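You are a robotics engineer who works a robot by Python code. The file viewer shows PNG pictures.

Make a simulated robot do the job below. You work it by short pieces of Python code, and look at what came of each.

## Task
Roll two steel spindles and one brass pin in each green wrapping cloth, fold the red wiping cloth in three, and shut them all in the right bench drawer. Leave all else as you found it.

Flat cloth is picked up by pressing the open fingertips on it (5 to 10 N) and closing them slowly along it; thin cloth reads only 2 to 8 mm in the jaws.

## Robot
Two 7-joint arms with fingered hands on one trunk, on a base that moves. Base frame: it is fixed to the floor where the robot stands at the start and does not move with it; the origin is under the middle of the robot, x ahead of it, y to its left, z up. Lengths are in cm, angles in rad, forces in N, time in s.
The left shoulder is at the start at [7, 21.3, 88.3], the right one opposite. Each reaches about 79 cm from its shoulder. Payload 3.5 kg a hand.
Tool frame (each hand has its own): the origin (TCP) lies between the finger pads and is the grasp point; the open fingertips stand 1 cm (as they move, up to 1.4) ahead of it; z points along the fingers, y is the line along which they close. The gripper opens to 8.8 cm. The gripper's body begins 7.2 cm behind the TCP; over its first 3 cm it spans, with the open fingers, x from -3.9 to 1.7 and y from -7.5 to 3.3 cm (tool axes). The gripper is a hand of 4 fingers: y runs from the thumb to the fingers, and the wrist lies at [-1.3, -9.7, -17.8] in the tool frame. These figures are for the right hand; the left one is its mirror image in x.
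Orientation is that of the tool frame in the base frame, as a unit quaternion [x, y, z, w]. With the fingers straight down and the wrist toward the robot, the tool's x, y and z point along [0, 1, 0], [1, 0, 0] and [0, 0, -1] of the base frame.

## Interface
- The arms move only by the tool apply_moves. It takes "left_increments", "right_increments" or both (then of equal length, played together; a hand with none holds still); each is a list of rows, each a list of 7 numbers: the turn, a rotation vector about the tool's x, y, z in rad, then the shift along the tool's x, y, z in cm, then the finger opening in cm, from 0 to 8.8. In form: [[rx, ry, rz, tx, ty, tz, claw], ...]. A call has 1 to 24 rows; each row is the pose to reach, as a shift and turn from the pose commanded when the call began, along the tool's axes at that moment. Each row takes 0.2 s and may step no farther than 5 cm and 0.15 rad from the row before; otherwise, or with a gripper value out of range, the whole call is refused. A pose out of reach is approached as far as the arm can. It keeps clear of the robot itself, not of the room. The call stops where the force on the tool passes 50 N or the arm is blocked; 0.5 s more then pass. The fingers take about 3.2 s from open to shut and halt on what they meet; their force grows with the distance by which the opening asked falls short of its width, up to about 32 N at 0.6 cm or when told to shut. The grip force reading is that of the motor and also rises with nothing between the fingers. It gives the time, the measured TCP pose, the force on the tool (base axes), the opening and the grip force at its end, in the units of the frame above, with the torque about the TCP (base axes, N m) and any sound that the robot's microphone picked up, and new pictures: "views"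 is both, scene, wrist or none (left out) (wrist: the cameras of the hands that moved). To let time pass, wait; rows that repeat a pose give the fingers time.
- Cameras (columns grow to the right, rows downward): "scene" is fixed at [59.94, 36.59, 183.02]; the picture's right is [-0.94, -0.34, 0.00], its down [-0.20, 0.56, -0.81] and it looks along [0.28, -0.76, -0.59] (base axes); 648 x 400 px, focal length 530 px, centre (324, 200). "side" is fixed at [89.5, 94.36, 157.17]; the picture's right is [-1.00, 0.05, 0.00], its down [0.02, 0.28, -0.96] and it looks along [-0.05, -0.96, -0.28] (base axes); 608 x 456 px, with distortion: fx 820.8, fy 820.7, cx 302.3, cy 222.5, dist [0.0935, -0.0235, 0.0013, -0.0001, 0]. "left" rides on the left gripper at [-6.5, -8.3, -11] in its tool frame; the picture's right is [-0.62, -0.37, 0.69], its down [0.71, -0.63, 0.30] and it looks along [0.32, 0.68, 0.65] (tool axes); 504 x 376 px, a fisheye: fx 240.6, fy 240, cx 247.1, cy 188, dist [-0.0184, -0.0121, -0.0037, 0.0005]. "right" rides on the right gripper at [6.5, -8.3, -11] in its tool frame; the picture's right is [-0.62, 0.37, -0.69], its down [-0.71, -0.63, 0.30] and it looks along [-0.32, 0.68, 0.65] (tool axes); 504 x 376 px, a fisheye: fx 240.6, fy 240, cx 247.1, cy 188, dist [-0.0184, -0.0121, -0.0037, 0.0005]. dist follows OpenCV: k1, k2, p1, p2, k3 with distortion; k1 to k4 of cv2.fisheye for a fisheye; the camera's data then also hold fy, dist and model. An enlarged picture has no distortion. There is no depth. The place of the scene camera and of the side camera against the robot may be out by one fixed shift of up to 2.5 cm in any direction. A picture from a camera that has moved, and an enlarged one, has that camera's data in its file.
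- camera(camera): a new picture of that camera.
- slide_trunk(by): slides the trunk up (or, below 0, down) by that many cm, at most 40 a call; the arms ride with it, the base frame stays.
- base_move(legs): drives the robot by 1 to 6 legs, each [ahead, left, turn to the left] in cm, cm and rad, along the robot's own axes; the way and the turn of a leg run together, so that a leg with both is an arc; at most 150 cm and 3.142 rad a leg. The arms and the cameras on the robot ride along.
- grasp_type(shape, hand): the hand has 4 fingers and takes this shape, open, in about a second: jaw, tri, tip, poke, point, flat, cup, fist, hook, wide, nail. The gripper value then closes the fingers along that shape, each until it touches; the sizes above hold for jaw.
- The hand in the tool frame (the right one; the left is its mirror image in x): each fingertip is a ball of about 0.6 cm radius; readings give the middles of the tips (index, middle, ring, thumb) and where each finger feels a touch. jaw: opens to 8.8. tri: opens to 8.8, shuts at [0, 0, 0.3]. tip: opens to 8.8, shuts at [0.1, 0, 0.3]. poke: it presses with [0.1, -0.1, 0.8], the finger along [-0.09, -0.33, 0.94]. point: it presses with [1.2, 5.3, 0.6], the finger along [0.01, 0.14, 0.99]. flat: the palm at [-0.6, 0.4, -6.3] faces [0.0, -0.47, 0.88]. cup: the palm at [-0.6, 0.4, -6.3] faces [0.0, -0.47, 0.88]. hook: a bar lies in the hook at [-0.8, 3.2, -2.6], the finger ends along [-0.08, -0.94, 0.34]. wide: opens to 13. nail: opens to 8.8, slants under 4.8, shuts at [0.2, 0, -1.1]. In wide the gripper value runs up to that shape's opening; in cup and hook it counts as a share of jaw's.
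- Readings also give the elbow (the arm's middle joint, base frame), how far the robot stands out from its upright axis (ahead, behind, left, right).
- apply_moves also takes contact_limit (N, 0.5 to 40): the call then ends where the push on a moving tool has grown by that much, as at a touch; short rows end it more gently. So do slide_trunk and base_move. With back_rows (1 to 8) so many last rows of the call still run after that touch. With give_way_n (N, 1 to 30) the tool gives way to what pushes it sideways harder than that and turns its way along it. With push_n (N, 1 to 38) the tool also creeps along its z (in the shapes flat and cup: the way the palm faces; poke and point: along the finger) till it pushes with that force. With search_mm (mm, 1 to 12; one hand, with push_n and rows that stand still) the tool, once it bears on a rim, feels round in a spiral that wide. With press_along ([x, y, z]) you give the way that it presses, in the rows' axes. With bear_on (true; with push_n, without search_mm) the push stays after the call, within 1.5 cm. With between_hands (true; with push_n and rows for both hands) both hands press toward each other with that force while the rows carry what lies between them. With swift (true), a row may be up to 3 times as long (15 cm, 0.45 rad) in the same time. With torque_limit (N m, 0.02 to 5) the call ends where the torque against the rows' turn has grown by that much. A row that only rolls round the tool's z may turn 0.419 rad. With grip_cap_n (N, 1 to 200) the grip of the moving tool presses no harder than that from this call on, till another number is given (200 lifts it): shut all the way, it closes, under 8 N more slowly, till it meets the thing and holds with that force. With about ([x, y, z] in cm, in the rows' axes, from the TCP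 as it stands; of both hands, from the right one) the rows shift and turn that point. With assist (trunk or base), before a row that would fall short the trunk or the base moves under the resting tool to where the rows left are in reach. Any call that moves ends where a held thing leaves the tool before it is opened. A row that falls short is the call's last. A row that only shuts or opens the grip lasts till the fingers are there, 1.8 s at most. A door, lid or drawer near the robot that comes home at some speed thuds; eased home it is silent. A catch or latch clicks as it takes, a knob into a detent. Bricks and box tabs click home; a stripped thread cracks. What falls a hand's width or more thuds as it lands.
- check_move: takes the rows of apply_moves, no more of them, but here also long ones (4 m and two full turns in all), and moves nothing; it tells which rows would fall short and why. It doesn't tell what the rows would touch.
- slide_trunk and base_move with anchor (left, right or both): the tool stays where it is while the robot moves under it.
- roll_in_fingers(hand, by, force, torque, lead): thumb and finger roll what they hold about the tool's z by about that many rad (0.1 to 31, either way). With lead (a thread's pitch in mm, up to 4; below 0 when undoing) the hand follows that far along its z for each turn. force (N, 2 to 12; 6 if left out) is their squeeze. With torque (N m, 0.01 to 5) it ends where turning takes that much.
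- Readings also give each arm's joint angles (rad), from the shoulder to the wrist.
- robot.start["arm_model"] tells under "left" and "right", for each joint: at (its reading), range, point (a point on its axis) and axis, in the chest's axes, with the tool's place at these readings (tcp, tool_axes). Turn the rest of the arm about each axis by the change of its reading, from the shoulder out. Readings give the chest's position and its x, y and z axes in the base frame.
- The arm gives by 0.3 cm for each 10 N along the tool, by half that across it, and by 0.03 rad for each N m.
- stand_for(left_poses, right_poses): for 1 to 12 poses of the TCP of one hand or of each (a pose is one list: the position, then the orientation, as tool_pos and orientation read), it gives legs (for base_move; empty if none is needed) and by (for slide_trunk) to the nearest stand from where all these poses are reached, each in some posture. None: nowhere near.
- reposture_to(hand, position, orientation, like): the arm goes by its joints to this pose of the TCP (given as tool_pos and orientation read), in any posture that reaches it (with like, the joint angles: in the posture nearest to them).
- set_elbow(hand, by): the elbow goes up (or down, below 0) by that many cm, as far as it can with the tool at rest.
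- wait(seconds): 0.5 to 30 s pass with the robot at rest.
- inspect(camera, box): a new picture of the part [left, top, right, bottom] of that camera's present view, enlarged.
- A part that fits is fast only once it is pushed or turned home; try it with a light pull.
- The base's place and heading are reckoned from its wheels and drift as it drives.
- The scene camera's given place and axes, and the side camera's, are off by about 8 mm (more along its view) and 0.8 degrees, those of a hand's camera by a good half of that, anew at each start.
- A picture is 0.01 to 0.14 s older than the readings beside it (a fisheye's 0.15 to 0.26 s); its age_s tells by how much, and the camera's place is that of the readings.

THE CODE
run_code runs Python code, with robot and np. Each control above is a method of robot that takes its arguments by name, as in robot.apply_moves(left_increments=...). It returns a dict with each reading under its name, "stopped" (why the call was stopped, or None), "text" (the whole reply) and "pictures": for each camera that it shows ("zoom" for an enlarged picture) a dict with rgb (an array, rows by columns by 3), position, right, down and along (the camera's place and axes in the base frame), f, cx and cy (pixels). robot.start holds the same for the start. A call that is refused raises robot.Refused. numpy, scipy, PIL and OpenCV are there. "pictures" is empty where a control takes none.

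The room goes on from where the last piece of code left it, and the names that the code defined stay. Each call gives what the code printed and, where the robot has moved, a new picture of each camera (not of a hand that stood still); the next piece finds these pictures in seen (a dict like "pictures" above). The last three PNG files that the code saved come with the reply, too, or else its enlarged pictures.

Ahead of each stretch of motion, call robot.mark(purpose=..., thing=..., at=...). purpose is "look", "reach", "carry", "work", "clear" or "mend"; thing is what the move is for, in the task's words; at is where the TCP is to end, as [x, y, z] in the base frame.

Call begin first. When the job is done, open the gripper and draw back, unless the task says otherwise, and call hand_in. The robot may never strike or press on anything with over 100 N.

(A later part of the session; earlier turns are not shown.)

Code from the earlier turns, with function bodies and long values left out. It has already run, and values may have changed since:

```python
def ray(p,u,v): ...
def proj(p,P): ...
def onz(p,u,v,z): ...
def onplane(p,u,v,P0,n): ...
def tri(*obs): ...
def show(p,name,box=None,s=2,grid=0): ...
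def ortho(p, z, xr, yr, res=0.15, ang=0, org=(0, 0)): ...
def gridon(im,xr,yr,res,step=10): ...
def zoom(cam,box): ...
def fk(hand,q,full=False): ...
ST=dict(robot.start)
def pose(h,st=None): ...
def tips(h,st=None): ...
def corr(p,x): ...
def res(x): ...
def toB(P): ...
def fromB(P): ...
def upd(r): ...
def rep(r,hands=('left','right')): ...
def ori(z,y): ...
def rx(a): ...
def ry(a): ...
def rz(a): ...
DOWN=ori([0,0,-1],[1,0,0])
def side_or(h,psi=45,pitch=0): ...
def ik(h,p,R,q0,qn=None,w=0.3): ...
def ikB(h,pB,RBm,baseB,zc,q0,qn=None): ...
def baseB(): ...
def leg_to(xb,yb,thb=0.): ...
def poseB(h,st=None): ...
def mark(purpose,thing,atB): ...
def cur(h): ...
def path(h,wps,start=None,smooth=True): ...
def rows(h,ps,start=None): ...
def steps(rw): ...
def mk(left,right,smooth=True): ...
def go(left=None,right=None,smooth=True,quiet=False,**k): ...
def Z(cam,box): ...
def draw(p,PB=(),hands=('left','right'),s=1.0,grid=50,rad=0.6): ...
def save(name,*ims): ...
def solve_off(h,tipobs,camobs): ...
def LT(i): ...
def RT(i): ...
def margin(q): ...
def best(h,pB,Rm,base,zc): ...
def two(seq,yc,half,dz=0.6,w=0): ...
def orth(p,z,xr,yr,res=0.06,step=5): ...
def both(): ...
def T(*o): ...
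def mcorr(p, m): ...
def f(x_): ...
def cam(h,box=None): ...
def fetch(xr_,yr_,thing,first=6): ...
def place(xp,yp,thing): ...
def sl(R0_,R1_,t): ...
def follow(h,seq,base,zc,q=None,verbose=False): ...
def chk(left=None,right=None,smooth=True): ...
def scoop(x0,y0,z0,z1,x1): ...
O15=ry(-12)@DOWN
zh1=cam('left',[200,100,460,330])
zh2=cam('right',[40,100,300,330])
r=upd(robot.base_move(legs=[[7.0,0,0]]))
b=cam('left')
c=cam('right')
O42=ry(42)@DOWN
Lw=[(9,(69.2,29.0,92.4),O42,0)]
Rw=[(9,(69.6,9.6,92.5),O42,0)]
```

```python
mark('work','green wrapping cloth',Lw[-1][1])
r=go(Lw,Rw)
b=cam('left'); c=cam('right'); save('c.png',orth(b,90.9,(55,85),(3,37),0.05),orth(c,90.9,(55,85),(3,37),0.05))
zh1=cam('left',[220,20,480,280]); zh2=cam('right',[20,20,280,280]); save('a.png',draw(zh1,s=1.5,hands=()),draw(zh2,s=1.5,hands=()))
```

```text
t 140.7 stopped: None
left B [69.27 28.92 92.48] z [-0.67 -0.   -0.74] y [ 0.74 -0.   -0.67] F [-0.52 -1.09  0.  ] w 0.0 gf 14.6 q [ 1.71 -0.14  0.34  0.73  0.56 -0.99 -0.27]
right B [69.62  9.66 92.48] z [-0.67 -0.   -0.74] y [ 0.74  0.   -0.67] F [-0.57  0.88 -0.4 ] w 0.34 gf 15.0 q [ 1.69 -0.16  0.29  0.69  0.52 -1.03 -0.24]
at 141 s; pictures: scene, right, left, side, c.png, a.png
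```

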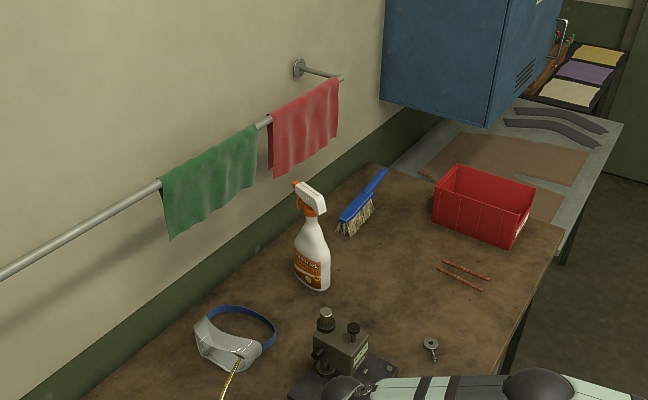

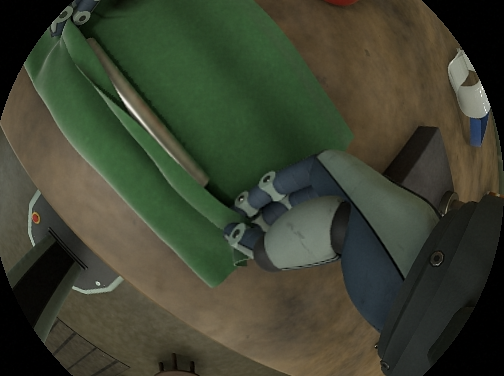

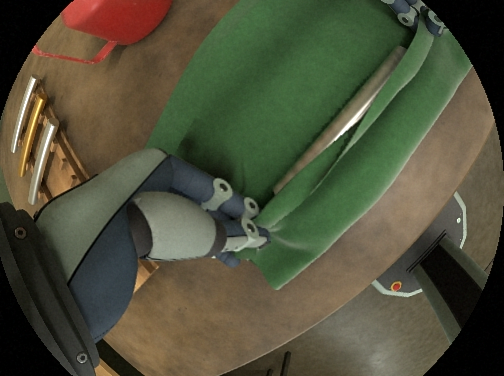

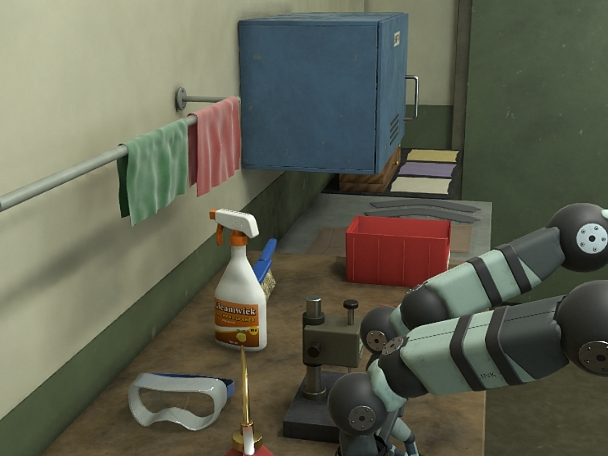

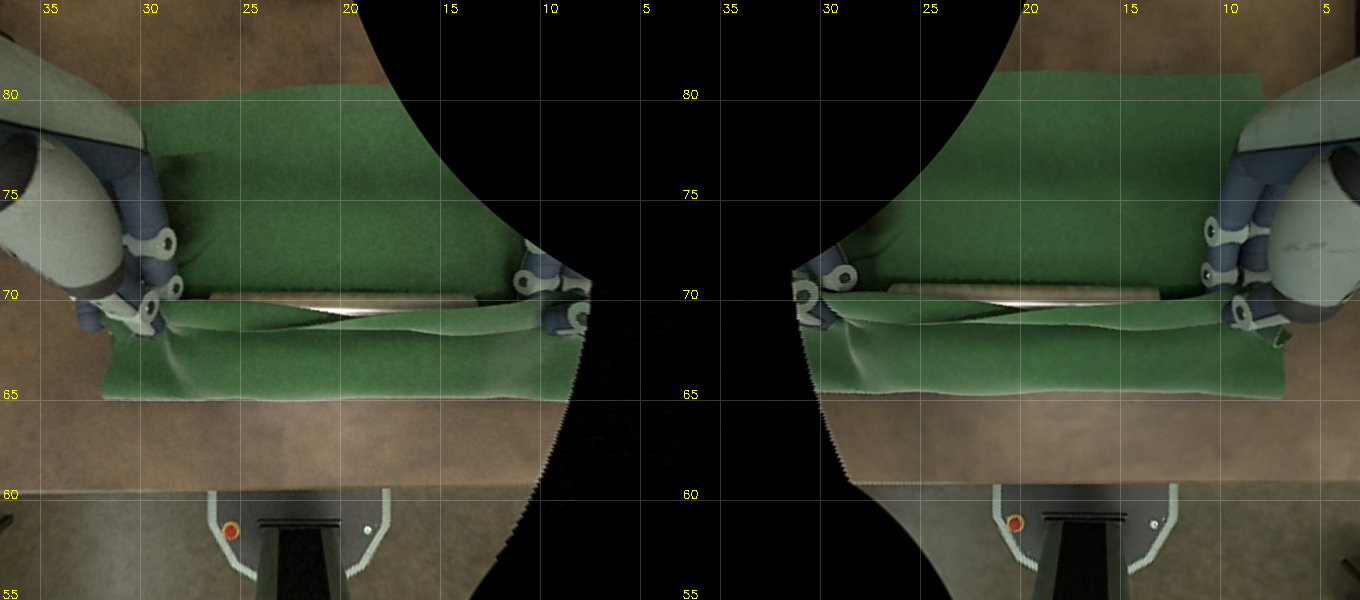

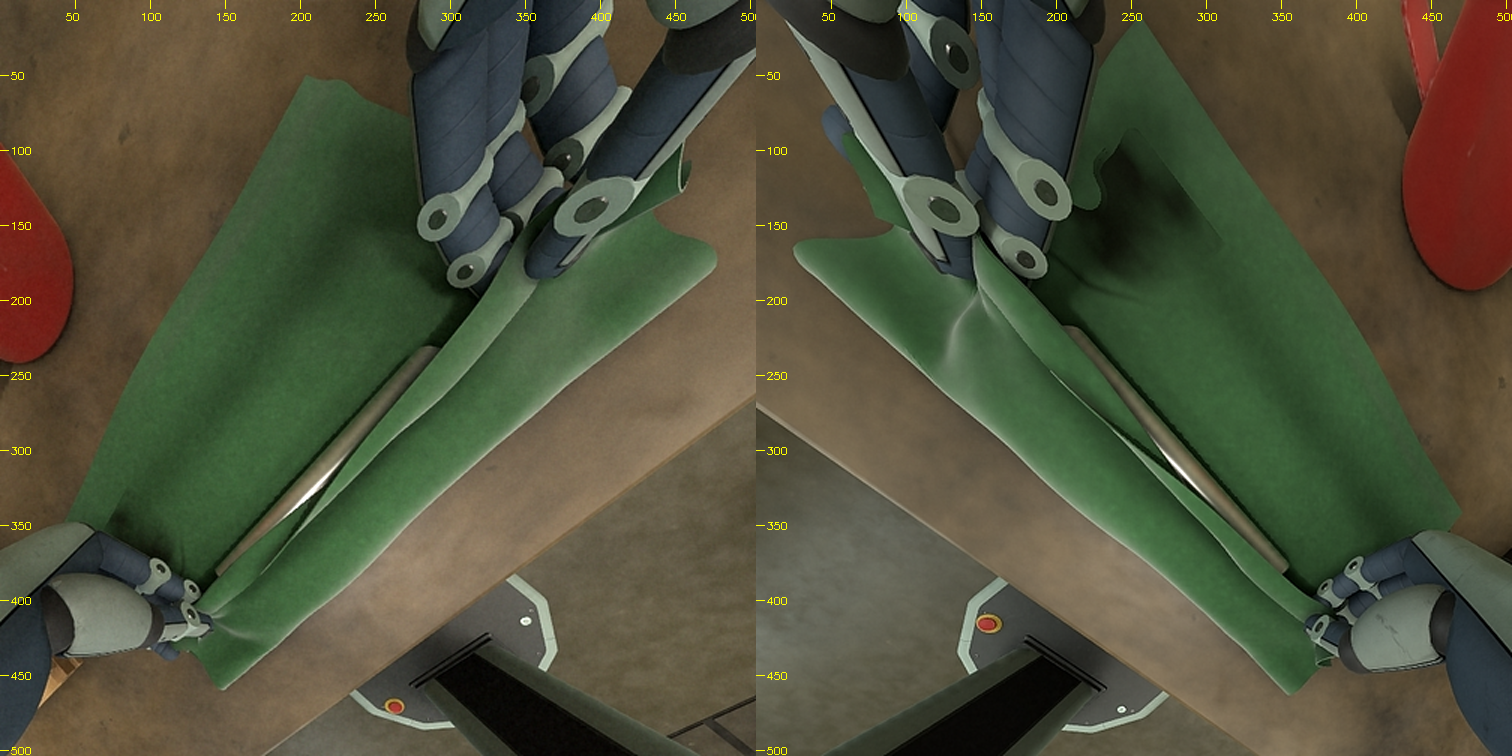

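```python
Lw=[(3,(70.7,29.1,92.2),O42,0),(3,(71.4,29.15,91.45),O42,0)]; Rw=[(3,(71.1,9.5,92.2),O42,0),(3,(71.8,9.45,91.45),O42,0)]
chk(Lw,Rw)
mark('work','green wrapping cloth',Lw[-1][1])
r=go(Lw,Rw,contact_limit=6)
b=cam('left'); c=cam('right'); save('c.png',orth(b,90.9,(55,85),(3,37),0.05),orth(c,90.9,(55,85),(3,37),0.05))
zh1=cam('left',[220,20,480,280]); zh2=cam('right',[20,20,280,280]); save('a.png',draw(zh1,s=1.5,hands=()),draw(zh2,s=1.5,hands=()))
```

```text
{'left_increments': (6, (0.57, 0.002)), 'right_increments': (6, (0.59, 0.002))} ['every row is in reach']
t 143.2 stopped: stopped in row 6 (right hand): the force on the tool changed by as much as was asked; the commanded pose now lies on the row's line, as far along as the tool got
left B [71.38 29.07 91.62] z [-0.67 -0.   -0.74] y [ 0.74 -0.   -0.67] F [-0.51 -2.54 -0.6 ] w 0.0 gf 15.0 q [ 1.55 -0.19  0.18  0.42  0.44 -1.17 -0.21]
right B [71.99  9.61 91.88] z [-0.67  0.   -0.74] y [ 0.74 -0.   -0.67] F [-0.68  1.99  2.1 ] w 0.31 gf 15.2 q [ 1.46 -0.21  0.06  0.24  0.25 -1.3  -0.04]
at 143 s; pictures: scene, right, left, side, c.png, a.png
```

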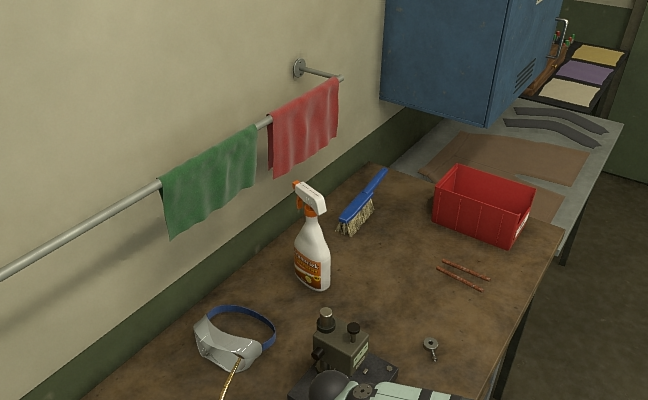

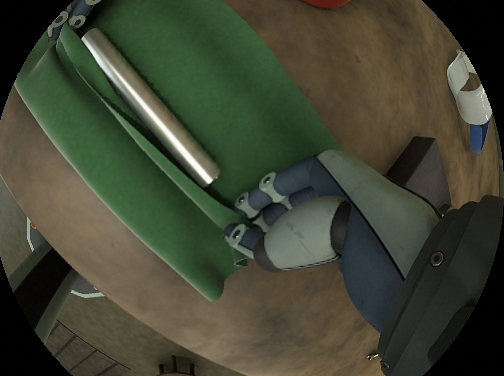

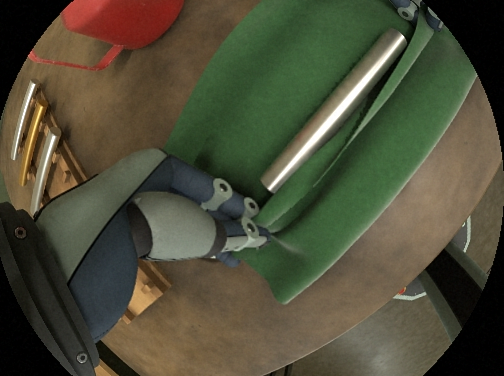

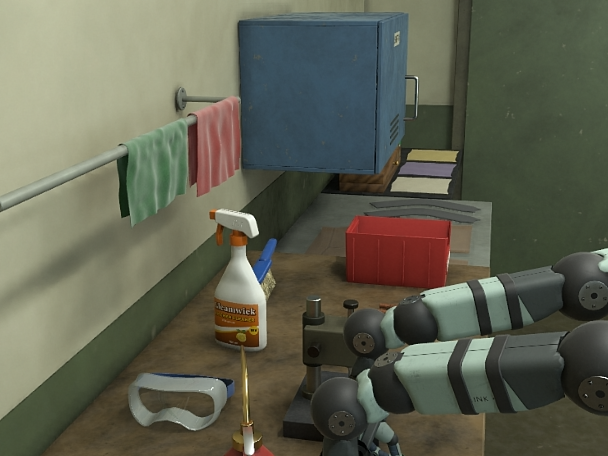

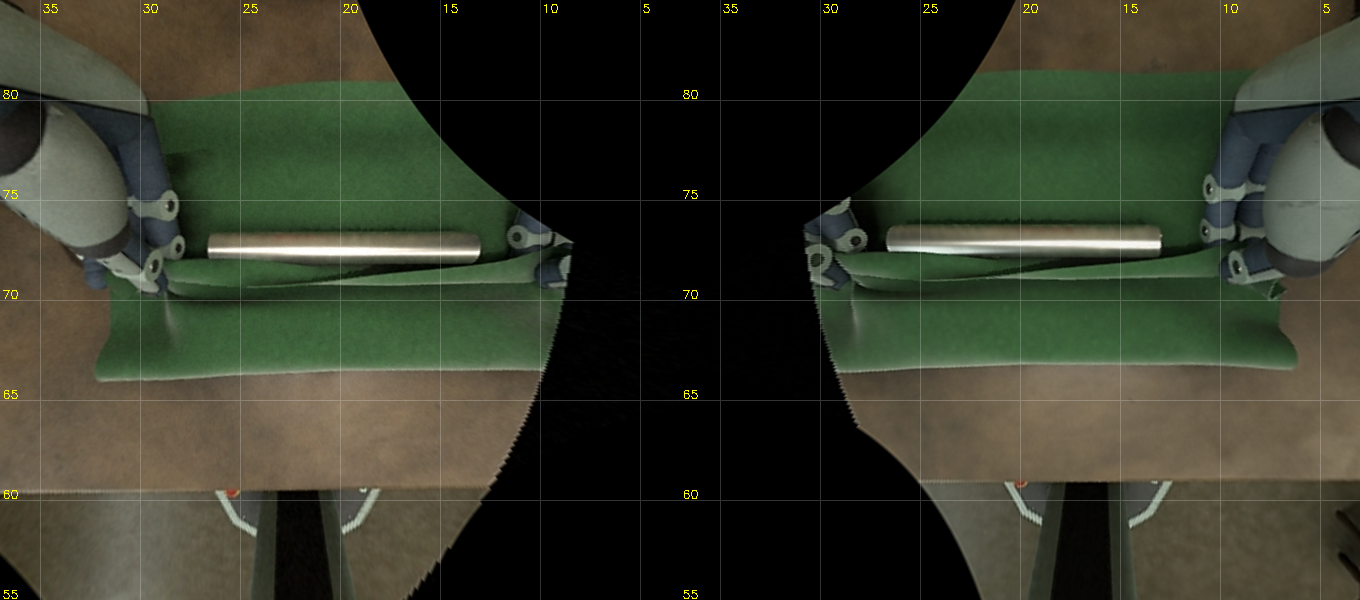

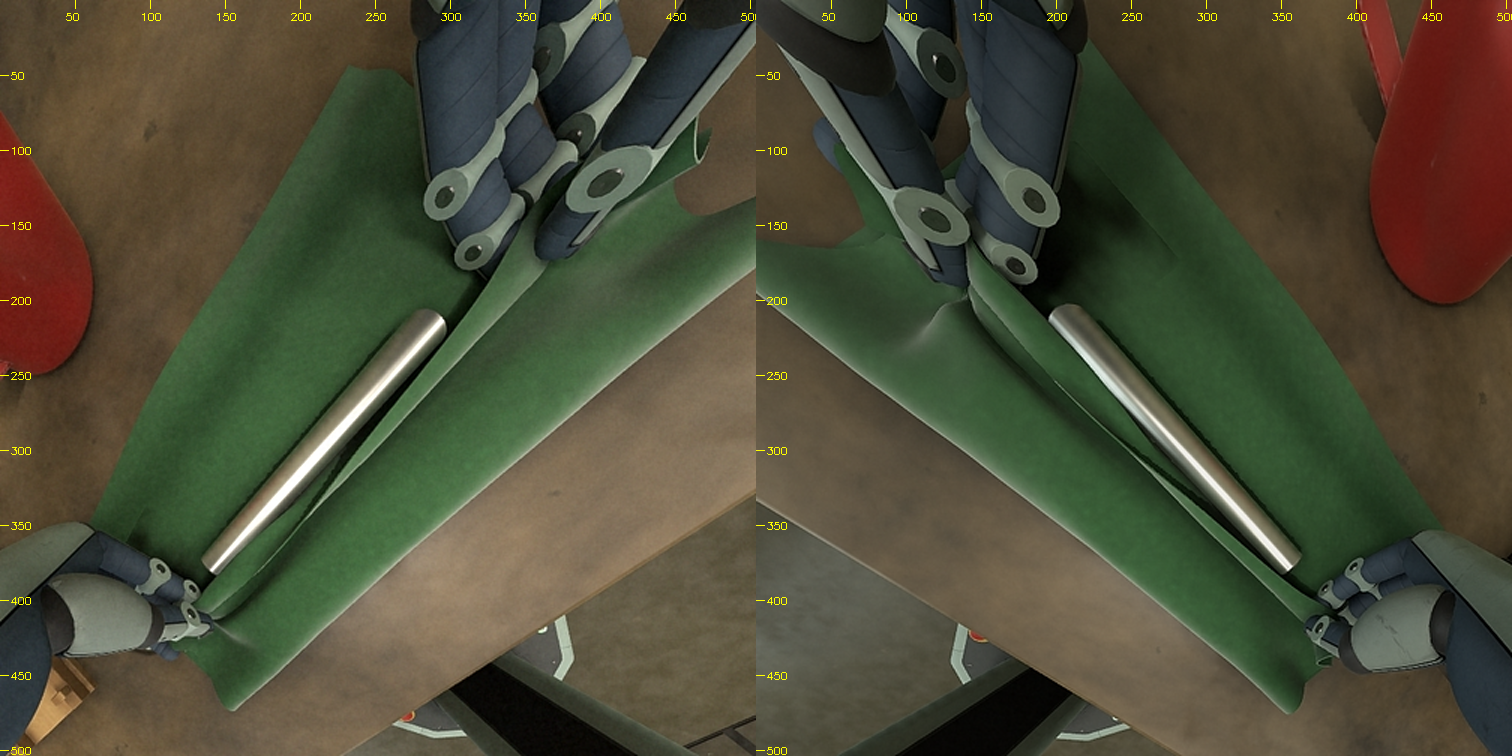

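```python
O10=ry(12)@DOWN
Lw=[(5,(71.4,29.1,93.6),ry(20)@DOWN,0),(4,(74.3,29.1,93.5),O10,0),(4,(74.8,29.1,91.15),O10,0)]
Rw=[(5,(71.9,9.55,93.7),ry(20)@DOWN,0),(4,(74.7,9.55,93.6),O10,0),(4,(75.2,9.55,91.35),O10,0)]
chk(Lw,Rw)
mark('mend','green wrapping cloth',Lw[-1][1])
r=go(Lw,Rw,contact_limit=8)
b=cam('left'); c=cam('right'); save('c.png',orth(b,90.9,(55,85),(3,37),0.05),orth(c,90.9,(55,85),(3,37),0.05))
zh1=cam('left',[220,20,480,280]); zh2=cam('right',[20,20,280,280]); save('a.png',draw(zh1,s=1.5,hands=()),draw(zh2,s=1.5,hands=()))
```

```text
{'left_increments': (13, (0.98, 0.077)), 'right_increments': (13, (0.95, 0.077))} ['every row is in reach']
t 147.0 stopped: None
left B [74.61 29.14 91.4 ] z [-0.21  0.   -0.98] y [ 0.98  0.   -0.2 ] F [ 0.8 -3.1  3.1] w 0.0 gf 14.8 q [ 1.82  0.03  0.55  1.17  0.54 -0.15 -0.23]
right B [74.83  9.49 91.54] z [-0.21 -0.   -0.98] y [ 0.98  0.   -0.21] F [-1.58  3.29  4.5 ] w 0.31 gf 15.5 q [ 1.82  0.01  0.54  1.15  0.53 -0.17 -0.24]
at 147 s; pictures: scene, right, left, side, c.png, a.png
```

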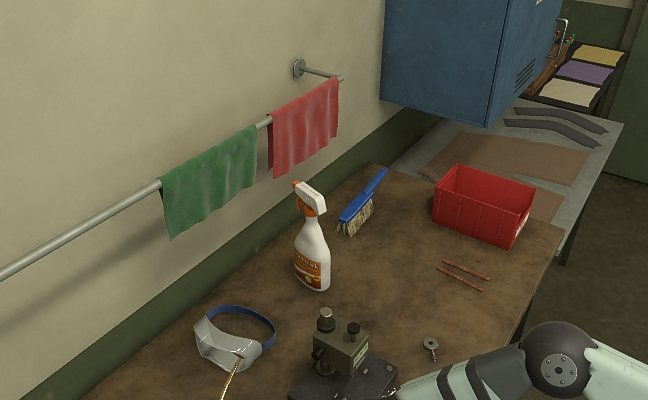

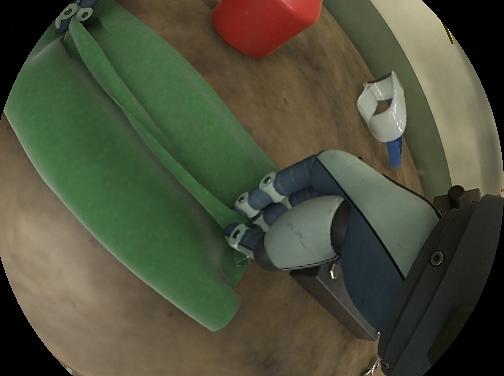

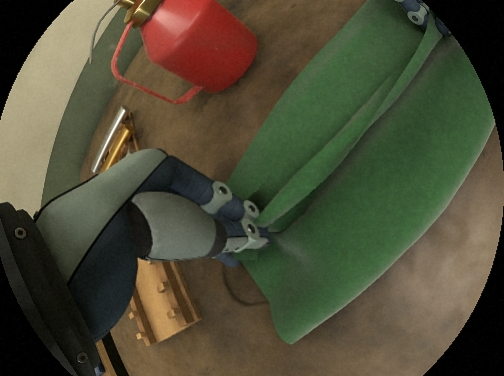

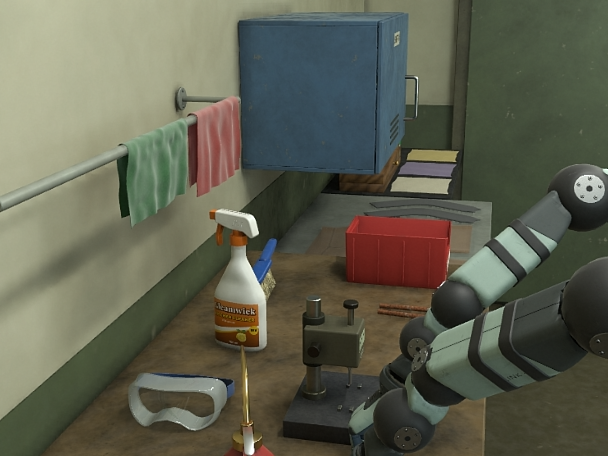

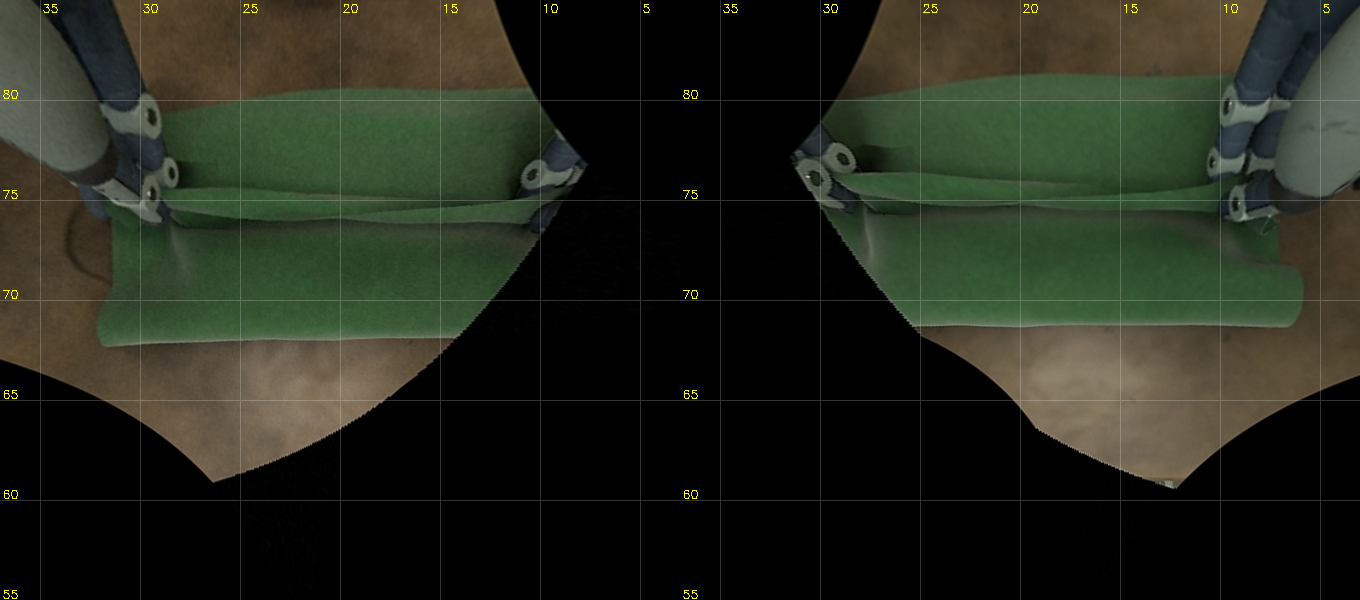

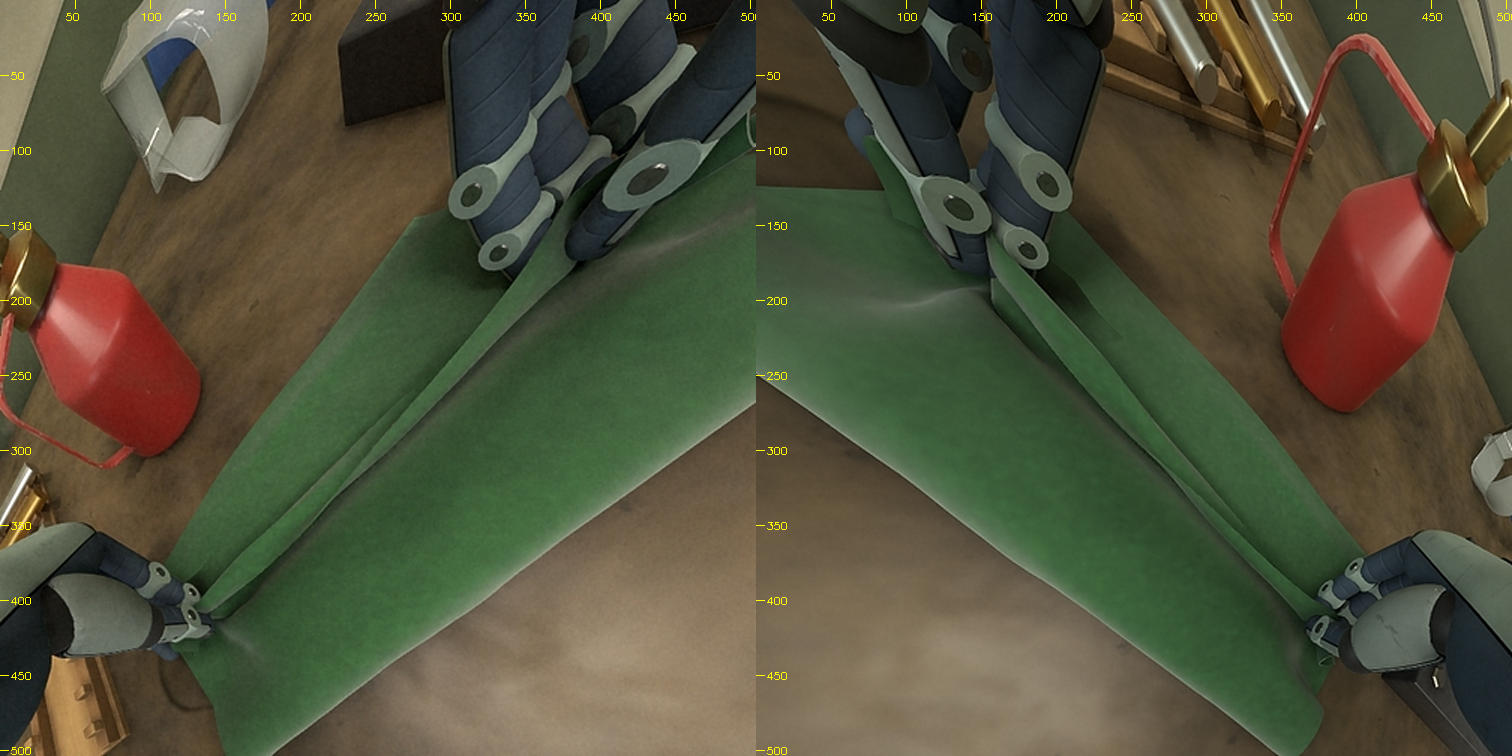

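```python
Lw=[(2,(74.4,29.0,91.55),O10,0),(6,(72.5,28.9,91.55),O10,0)]
Rw=[(2,(74.7,9.65,91.75),O10,0),(6,(72.8,9.75,91.75),O10,0)]
mark('work','green wrapping cloth',Lw[-1][1])
r=go(Lw,Rw)
def look2(name=''):
    b=cam('left'); c=cam('right'); save('c.png',orth(b,90.9,(55,85),(3,37),0.05),orth(c,90.9,(55,85),(3,37),0.05))
    zh1=cam('left',[220,20,480,280]); zh2=cam('right',[20,20,280,280]); save('a.png',draw(zh1,s=1.5,hands=()),draw(zh2,s=1.5,hands=()))
    return b,c
b,c=look2()
```

```text
t 149.4 stopped: None
left B [72.62 28.92 91.46] z [-0.21  0.   -0.98] y [ 0.98  0.   -0.21] F [ 1.29 -1.92  2.6 ] w 0.0 gf 15.6 q [ 1.86  0.05  0.56  1.3   0.55 -0.08 -0.19]
right B [72.79  9.63 91.58] z [-0.21 -0.   -0.98] y [ 0.98 -0.   -0.21] F [ 0.63  1.43 -0.1 ] w 0.31 gf 14.9 q [ 1.86  0.04  0.56  1.28  0.55 -0.1  -0.19]
at 150 s; pictures: scene, right, left, side, c.png, a.png
```

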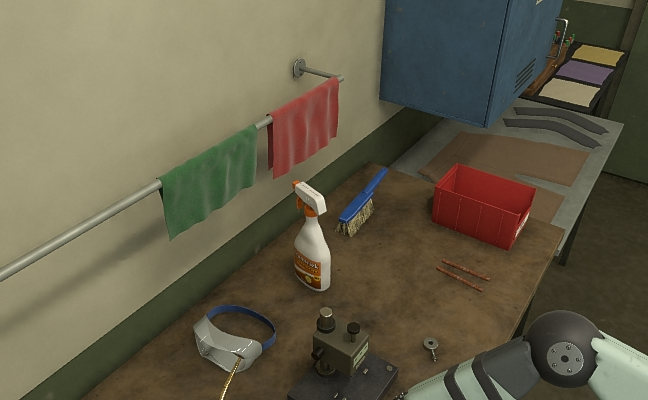

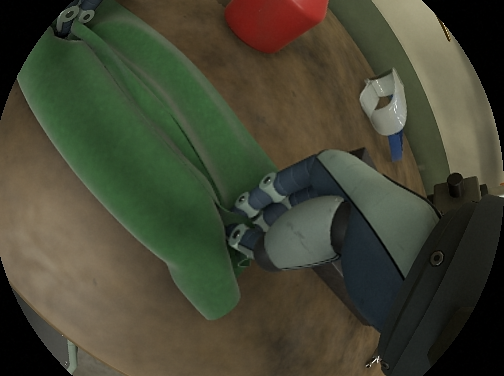

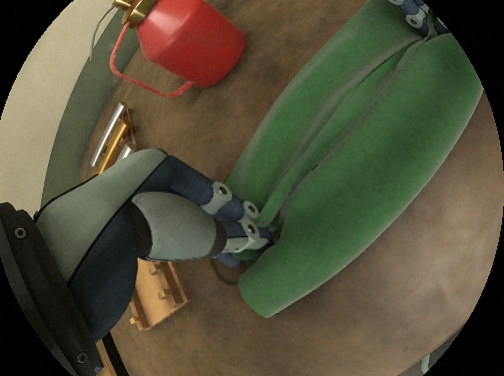

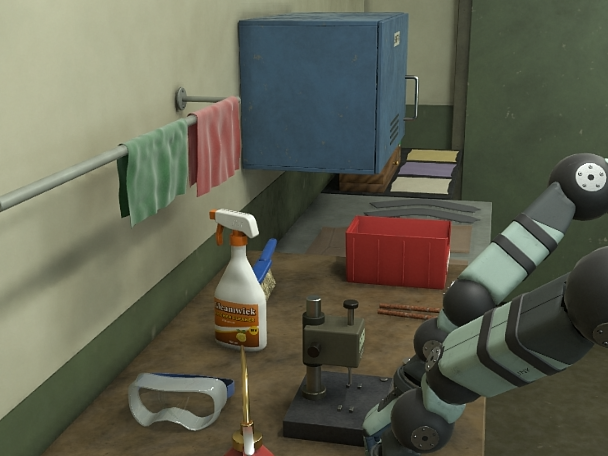

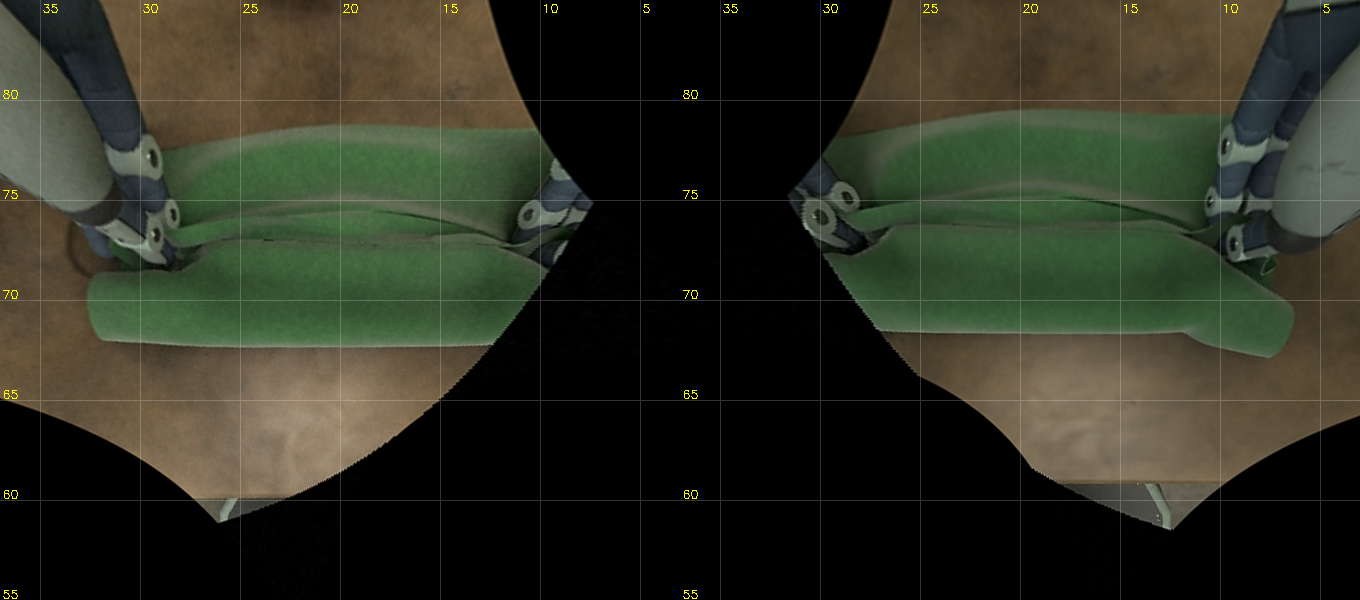

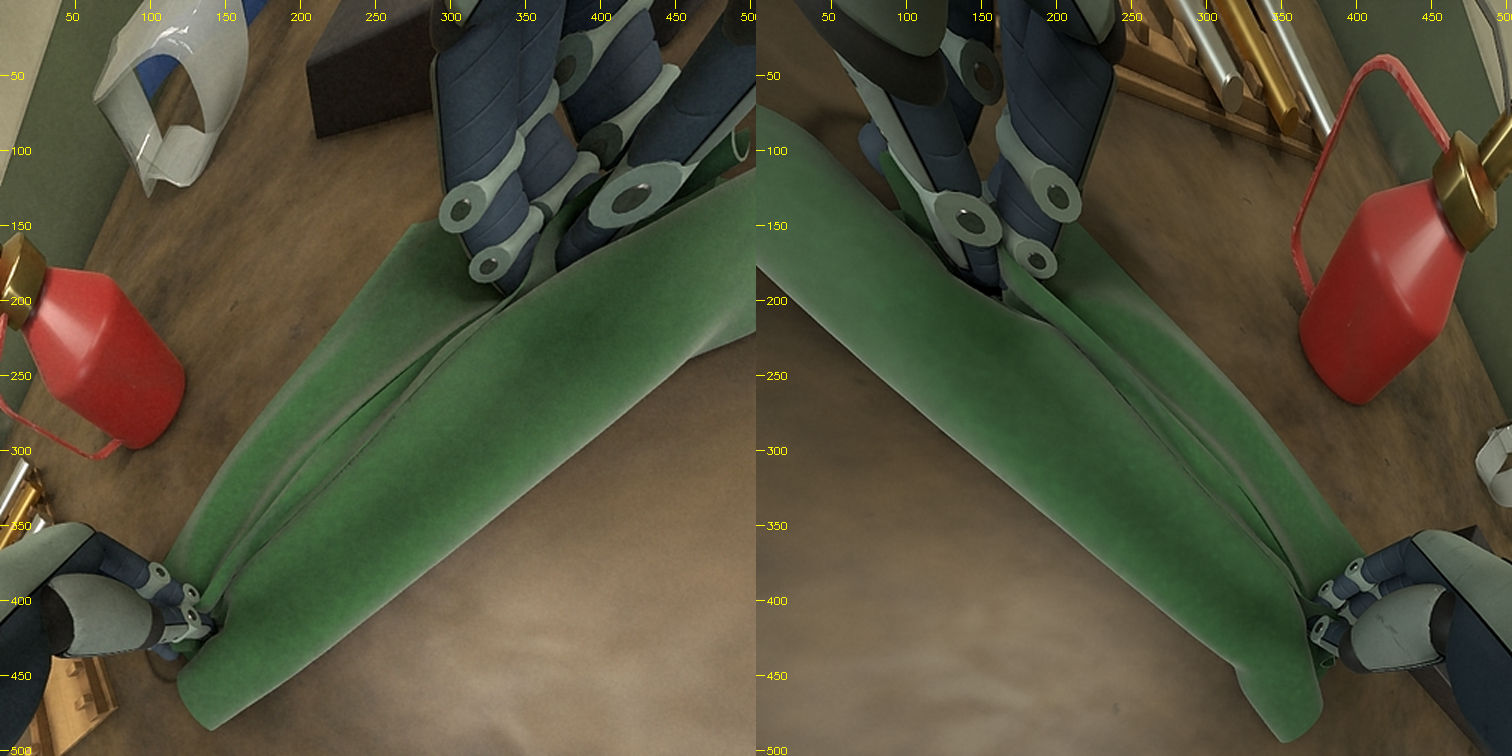

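```python
Lw=[(1,(72.7,28.9,91.3),O10,0),(6,(74.5,29.0,91.3),O10,0)]
Rw=[(1,(72.9,9.65,91.4),O10,0),(6,(74.7,9.6,91.4),O10,0)]
mark('mend','green wrapping cloth',Lw[-1][1])
r=go(Lw,Rw)
b,c=look2()
```

```text
t 151.5 stopped: None
left B [74.33 29.09 91.29] z [-0.21 -0.   -0.98] y [ 0.98  0.   -0.21] F [-0.32 -1.03  1.8 ] w 0.0 gf 15.0 q [ 1.82  0.03  0.54  1.17  0.54 -0.16 -0.23]
right B [74.67  9.58 91.53] z [-0.21 -0.   -0.98] y [ 0.98 -0.   -0.21] F [-1.64  0.98  4.3 ] w 0.31 gf 14.7 q [ 1.82  0.01  0.54  1.15  0.53 -0.17 -0.23]
at 151 s; pictures: scene, right, left, side, c.png, a.png
```

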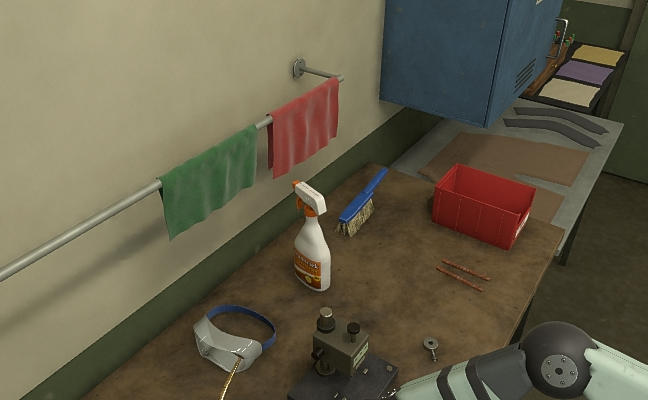

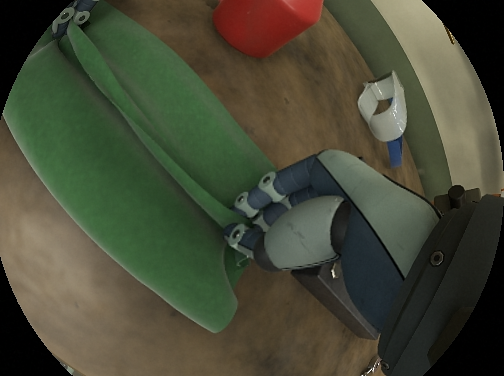

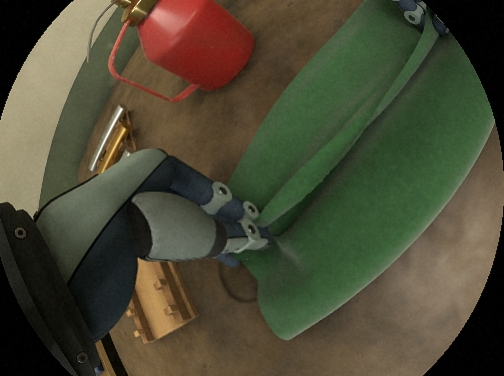

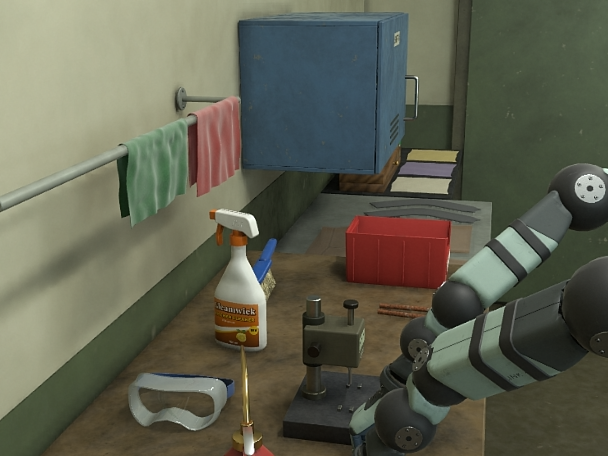

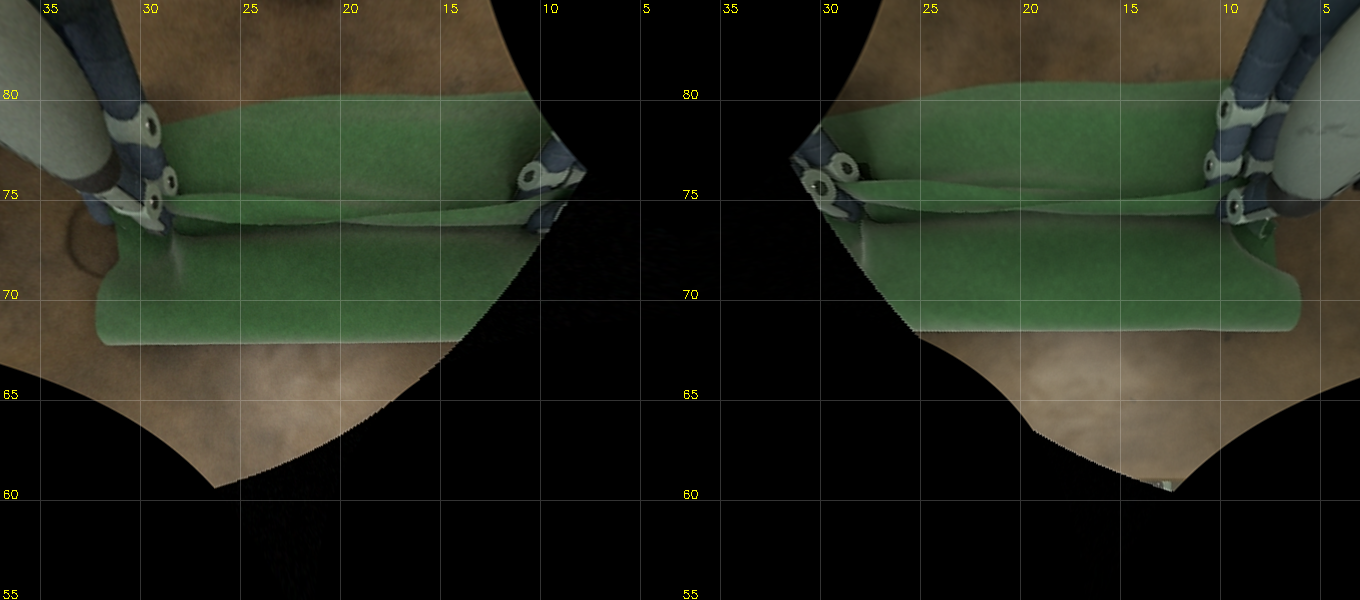

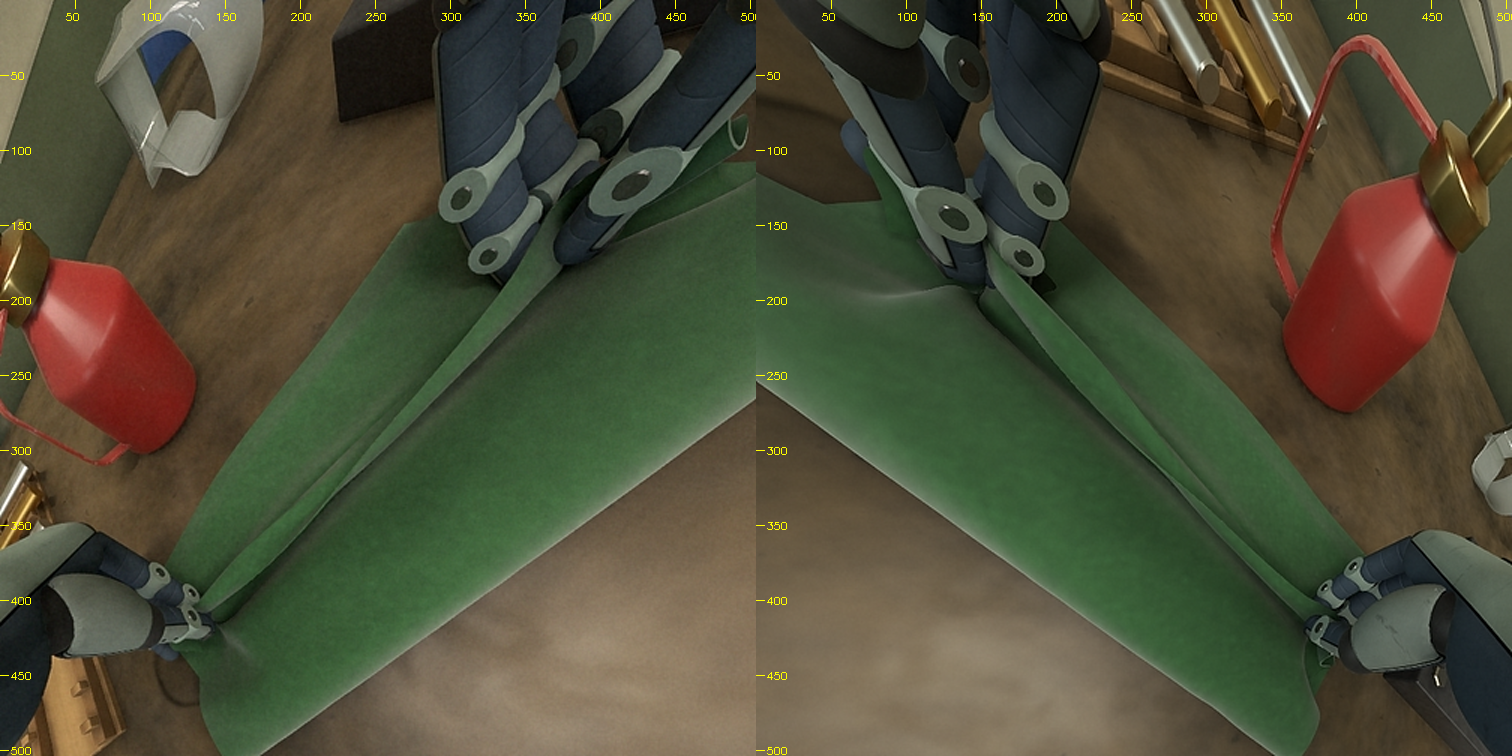

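```python
pl=cur('left')[0]
mark('clear','green wrapping cloth',[73,28,96])
r=go([(1,pl+[0,0,0.3],O10,0),(4,pl+[0.7,0,0.5],O10,2.2),(4,pl+[0.7,0.3,4.0],ry(5)@DOWN,2.2)])
b,c=look2()
```

```text
t 153.7 stopped: None
left B [75.01 29.35 95.17] z [-0.09  0.   -1.  ] y [ 1.    0.   -0.09] F [0.7 0.1 0.3] w 2.35 gf 0.1 q [ 1.94  0.07  0.55  1.35  0.53 -0.   -0.18]
at 154 s; pictures: scene, left, side, c.png, a.png
```

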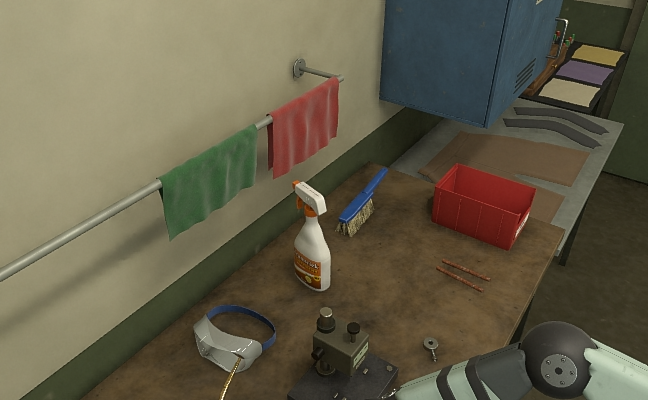

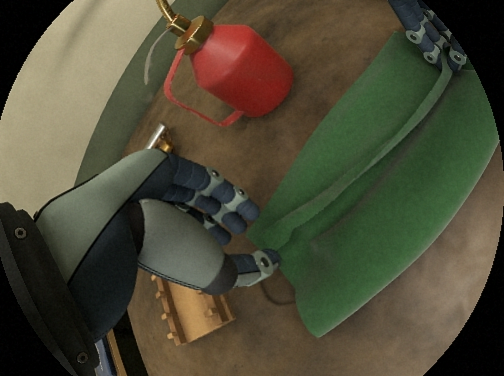

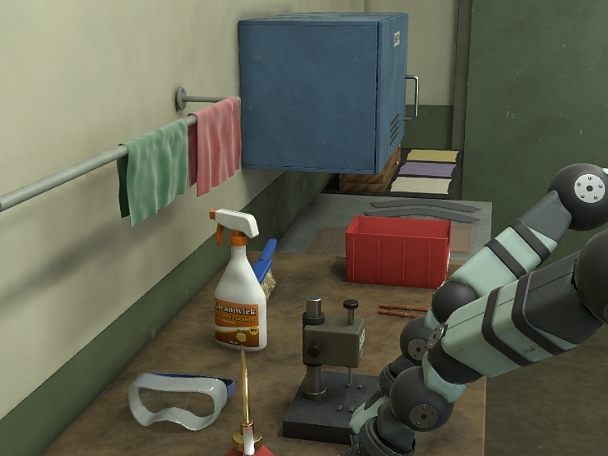

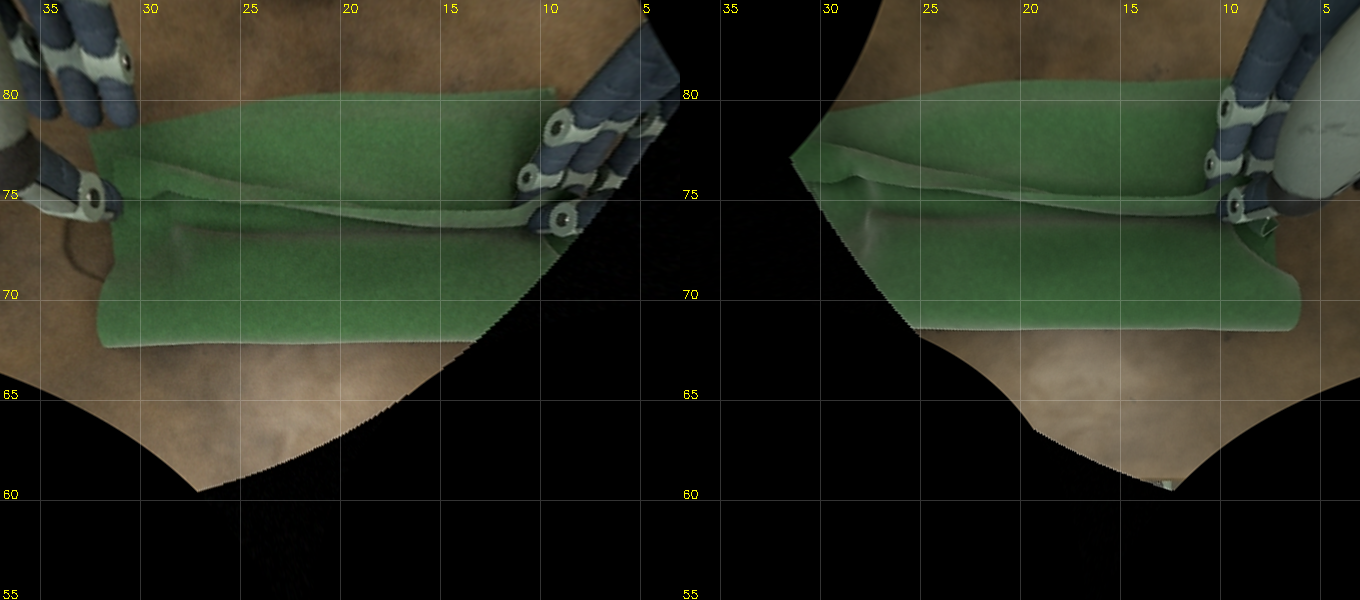

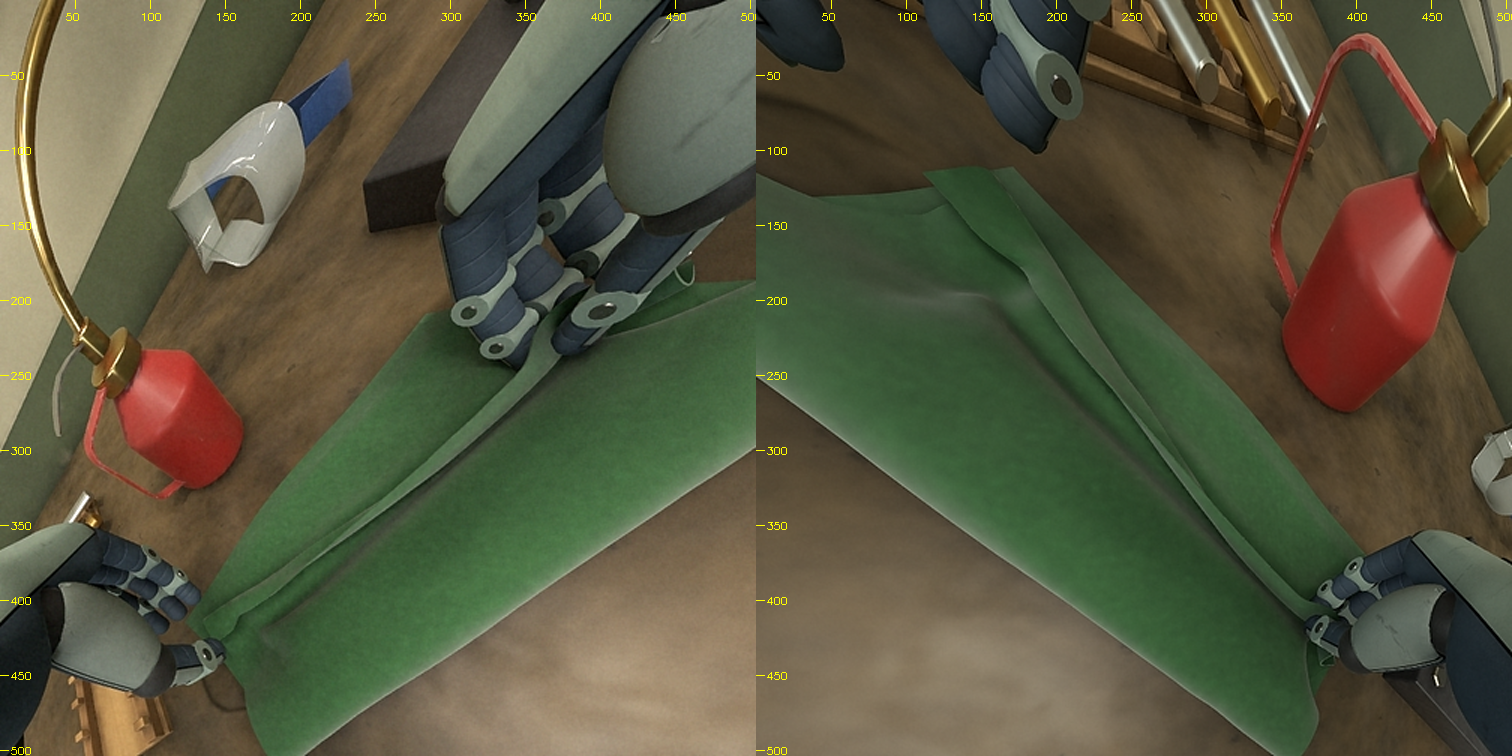

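```python
OF=ry(-19)@DOWN
Lw=[(4,(69,27.5,96.5),ry(-8)@DOWN,4.5),(5,(63,20.5,94.0),OF,7)]
chk(Lw)
mark('reach','green wrapping cloth',[63,20.5,94])
r=go(Lw,quiet=True)
r=upd(robot.grasp_type(shape='flat',hand='left')); rep(r,['left']); print(ST['left_fingertips']); print(toB(tips('left')))
c=cam('right'); save('a.png',draw(c,s=2,hands=()),draw(cam('left'),s=2,hands=('left',)))
```

```text
{'left_increments': (9, (2.31, 0.057))} ['every row is in reach']
t 157.1 stopped: None
left B [63.03 20.53 94.03] z [ 0.33 -0.   -0.95] y [ 0.95 -0.    0.33] F [ 0.22 -0.04  0.4 ] w 8.06 gf 0.1 q [ 1.89 -0.22  0.72  1.88  1.12  0.81  0.63]
[[-0.89, 7.83, -1.68], [0.94, 8.61, -1.32], [2.69, 7.99, -1.76], [-3.98, 4.4, -3.78]]
[[69.87 19.62 98.18]
 [70.73 21.44 98.09]
 [70.01 23.2  98.3 ]
 [65.93 16.54 99.04]]
at 157 s; pictures: scene, left, side
```

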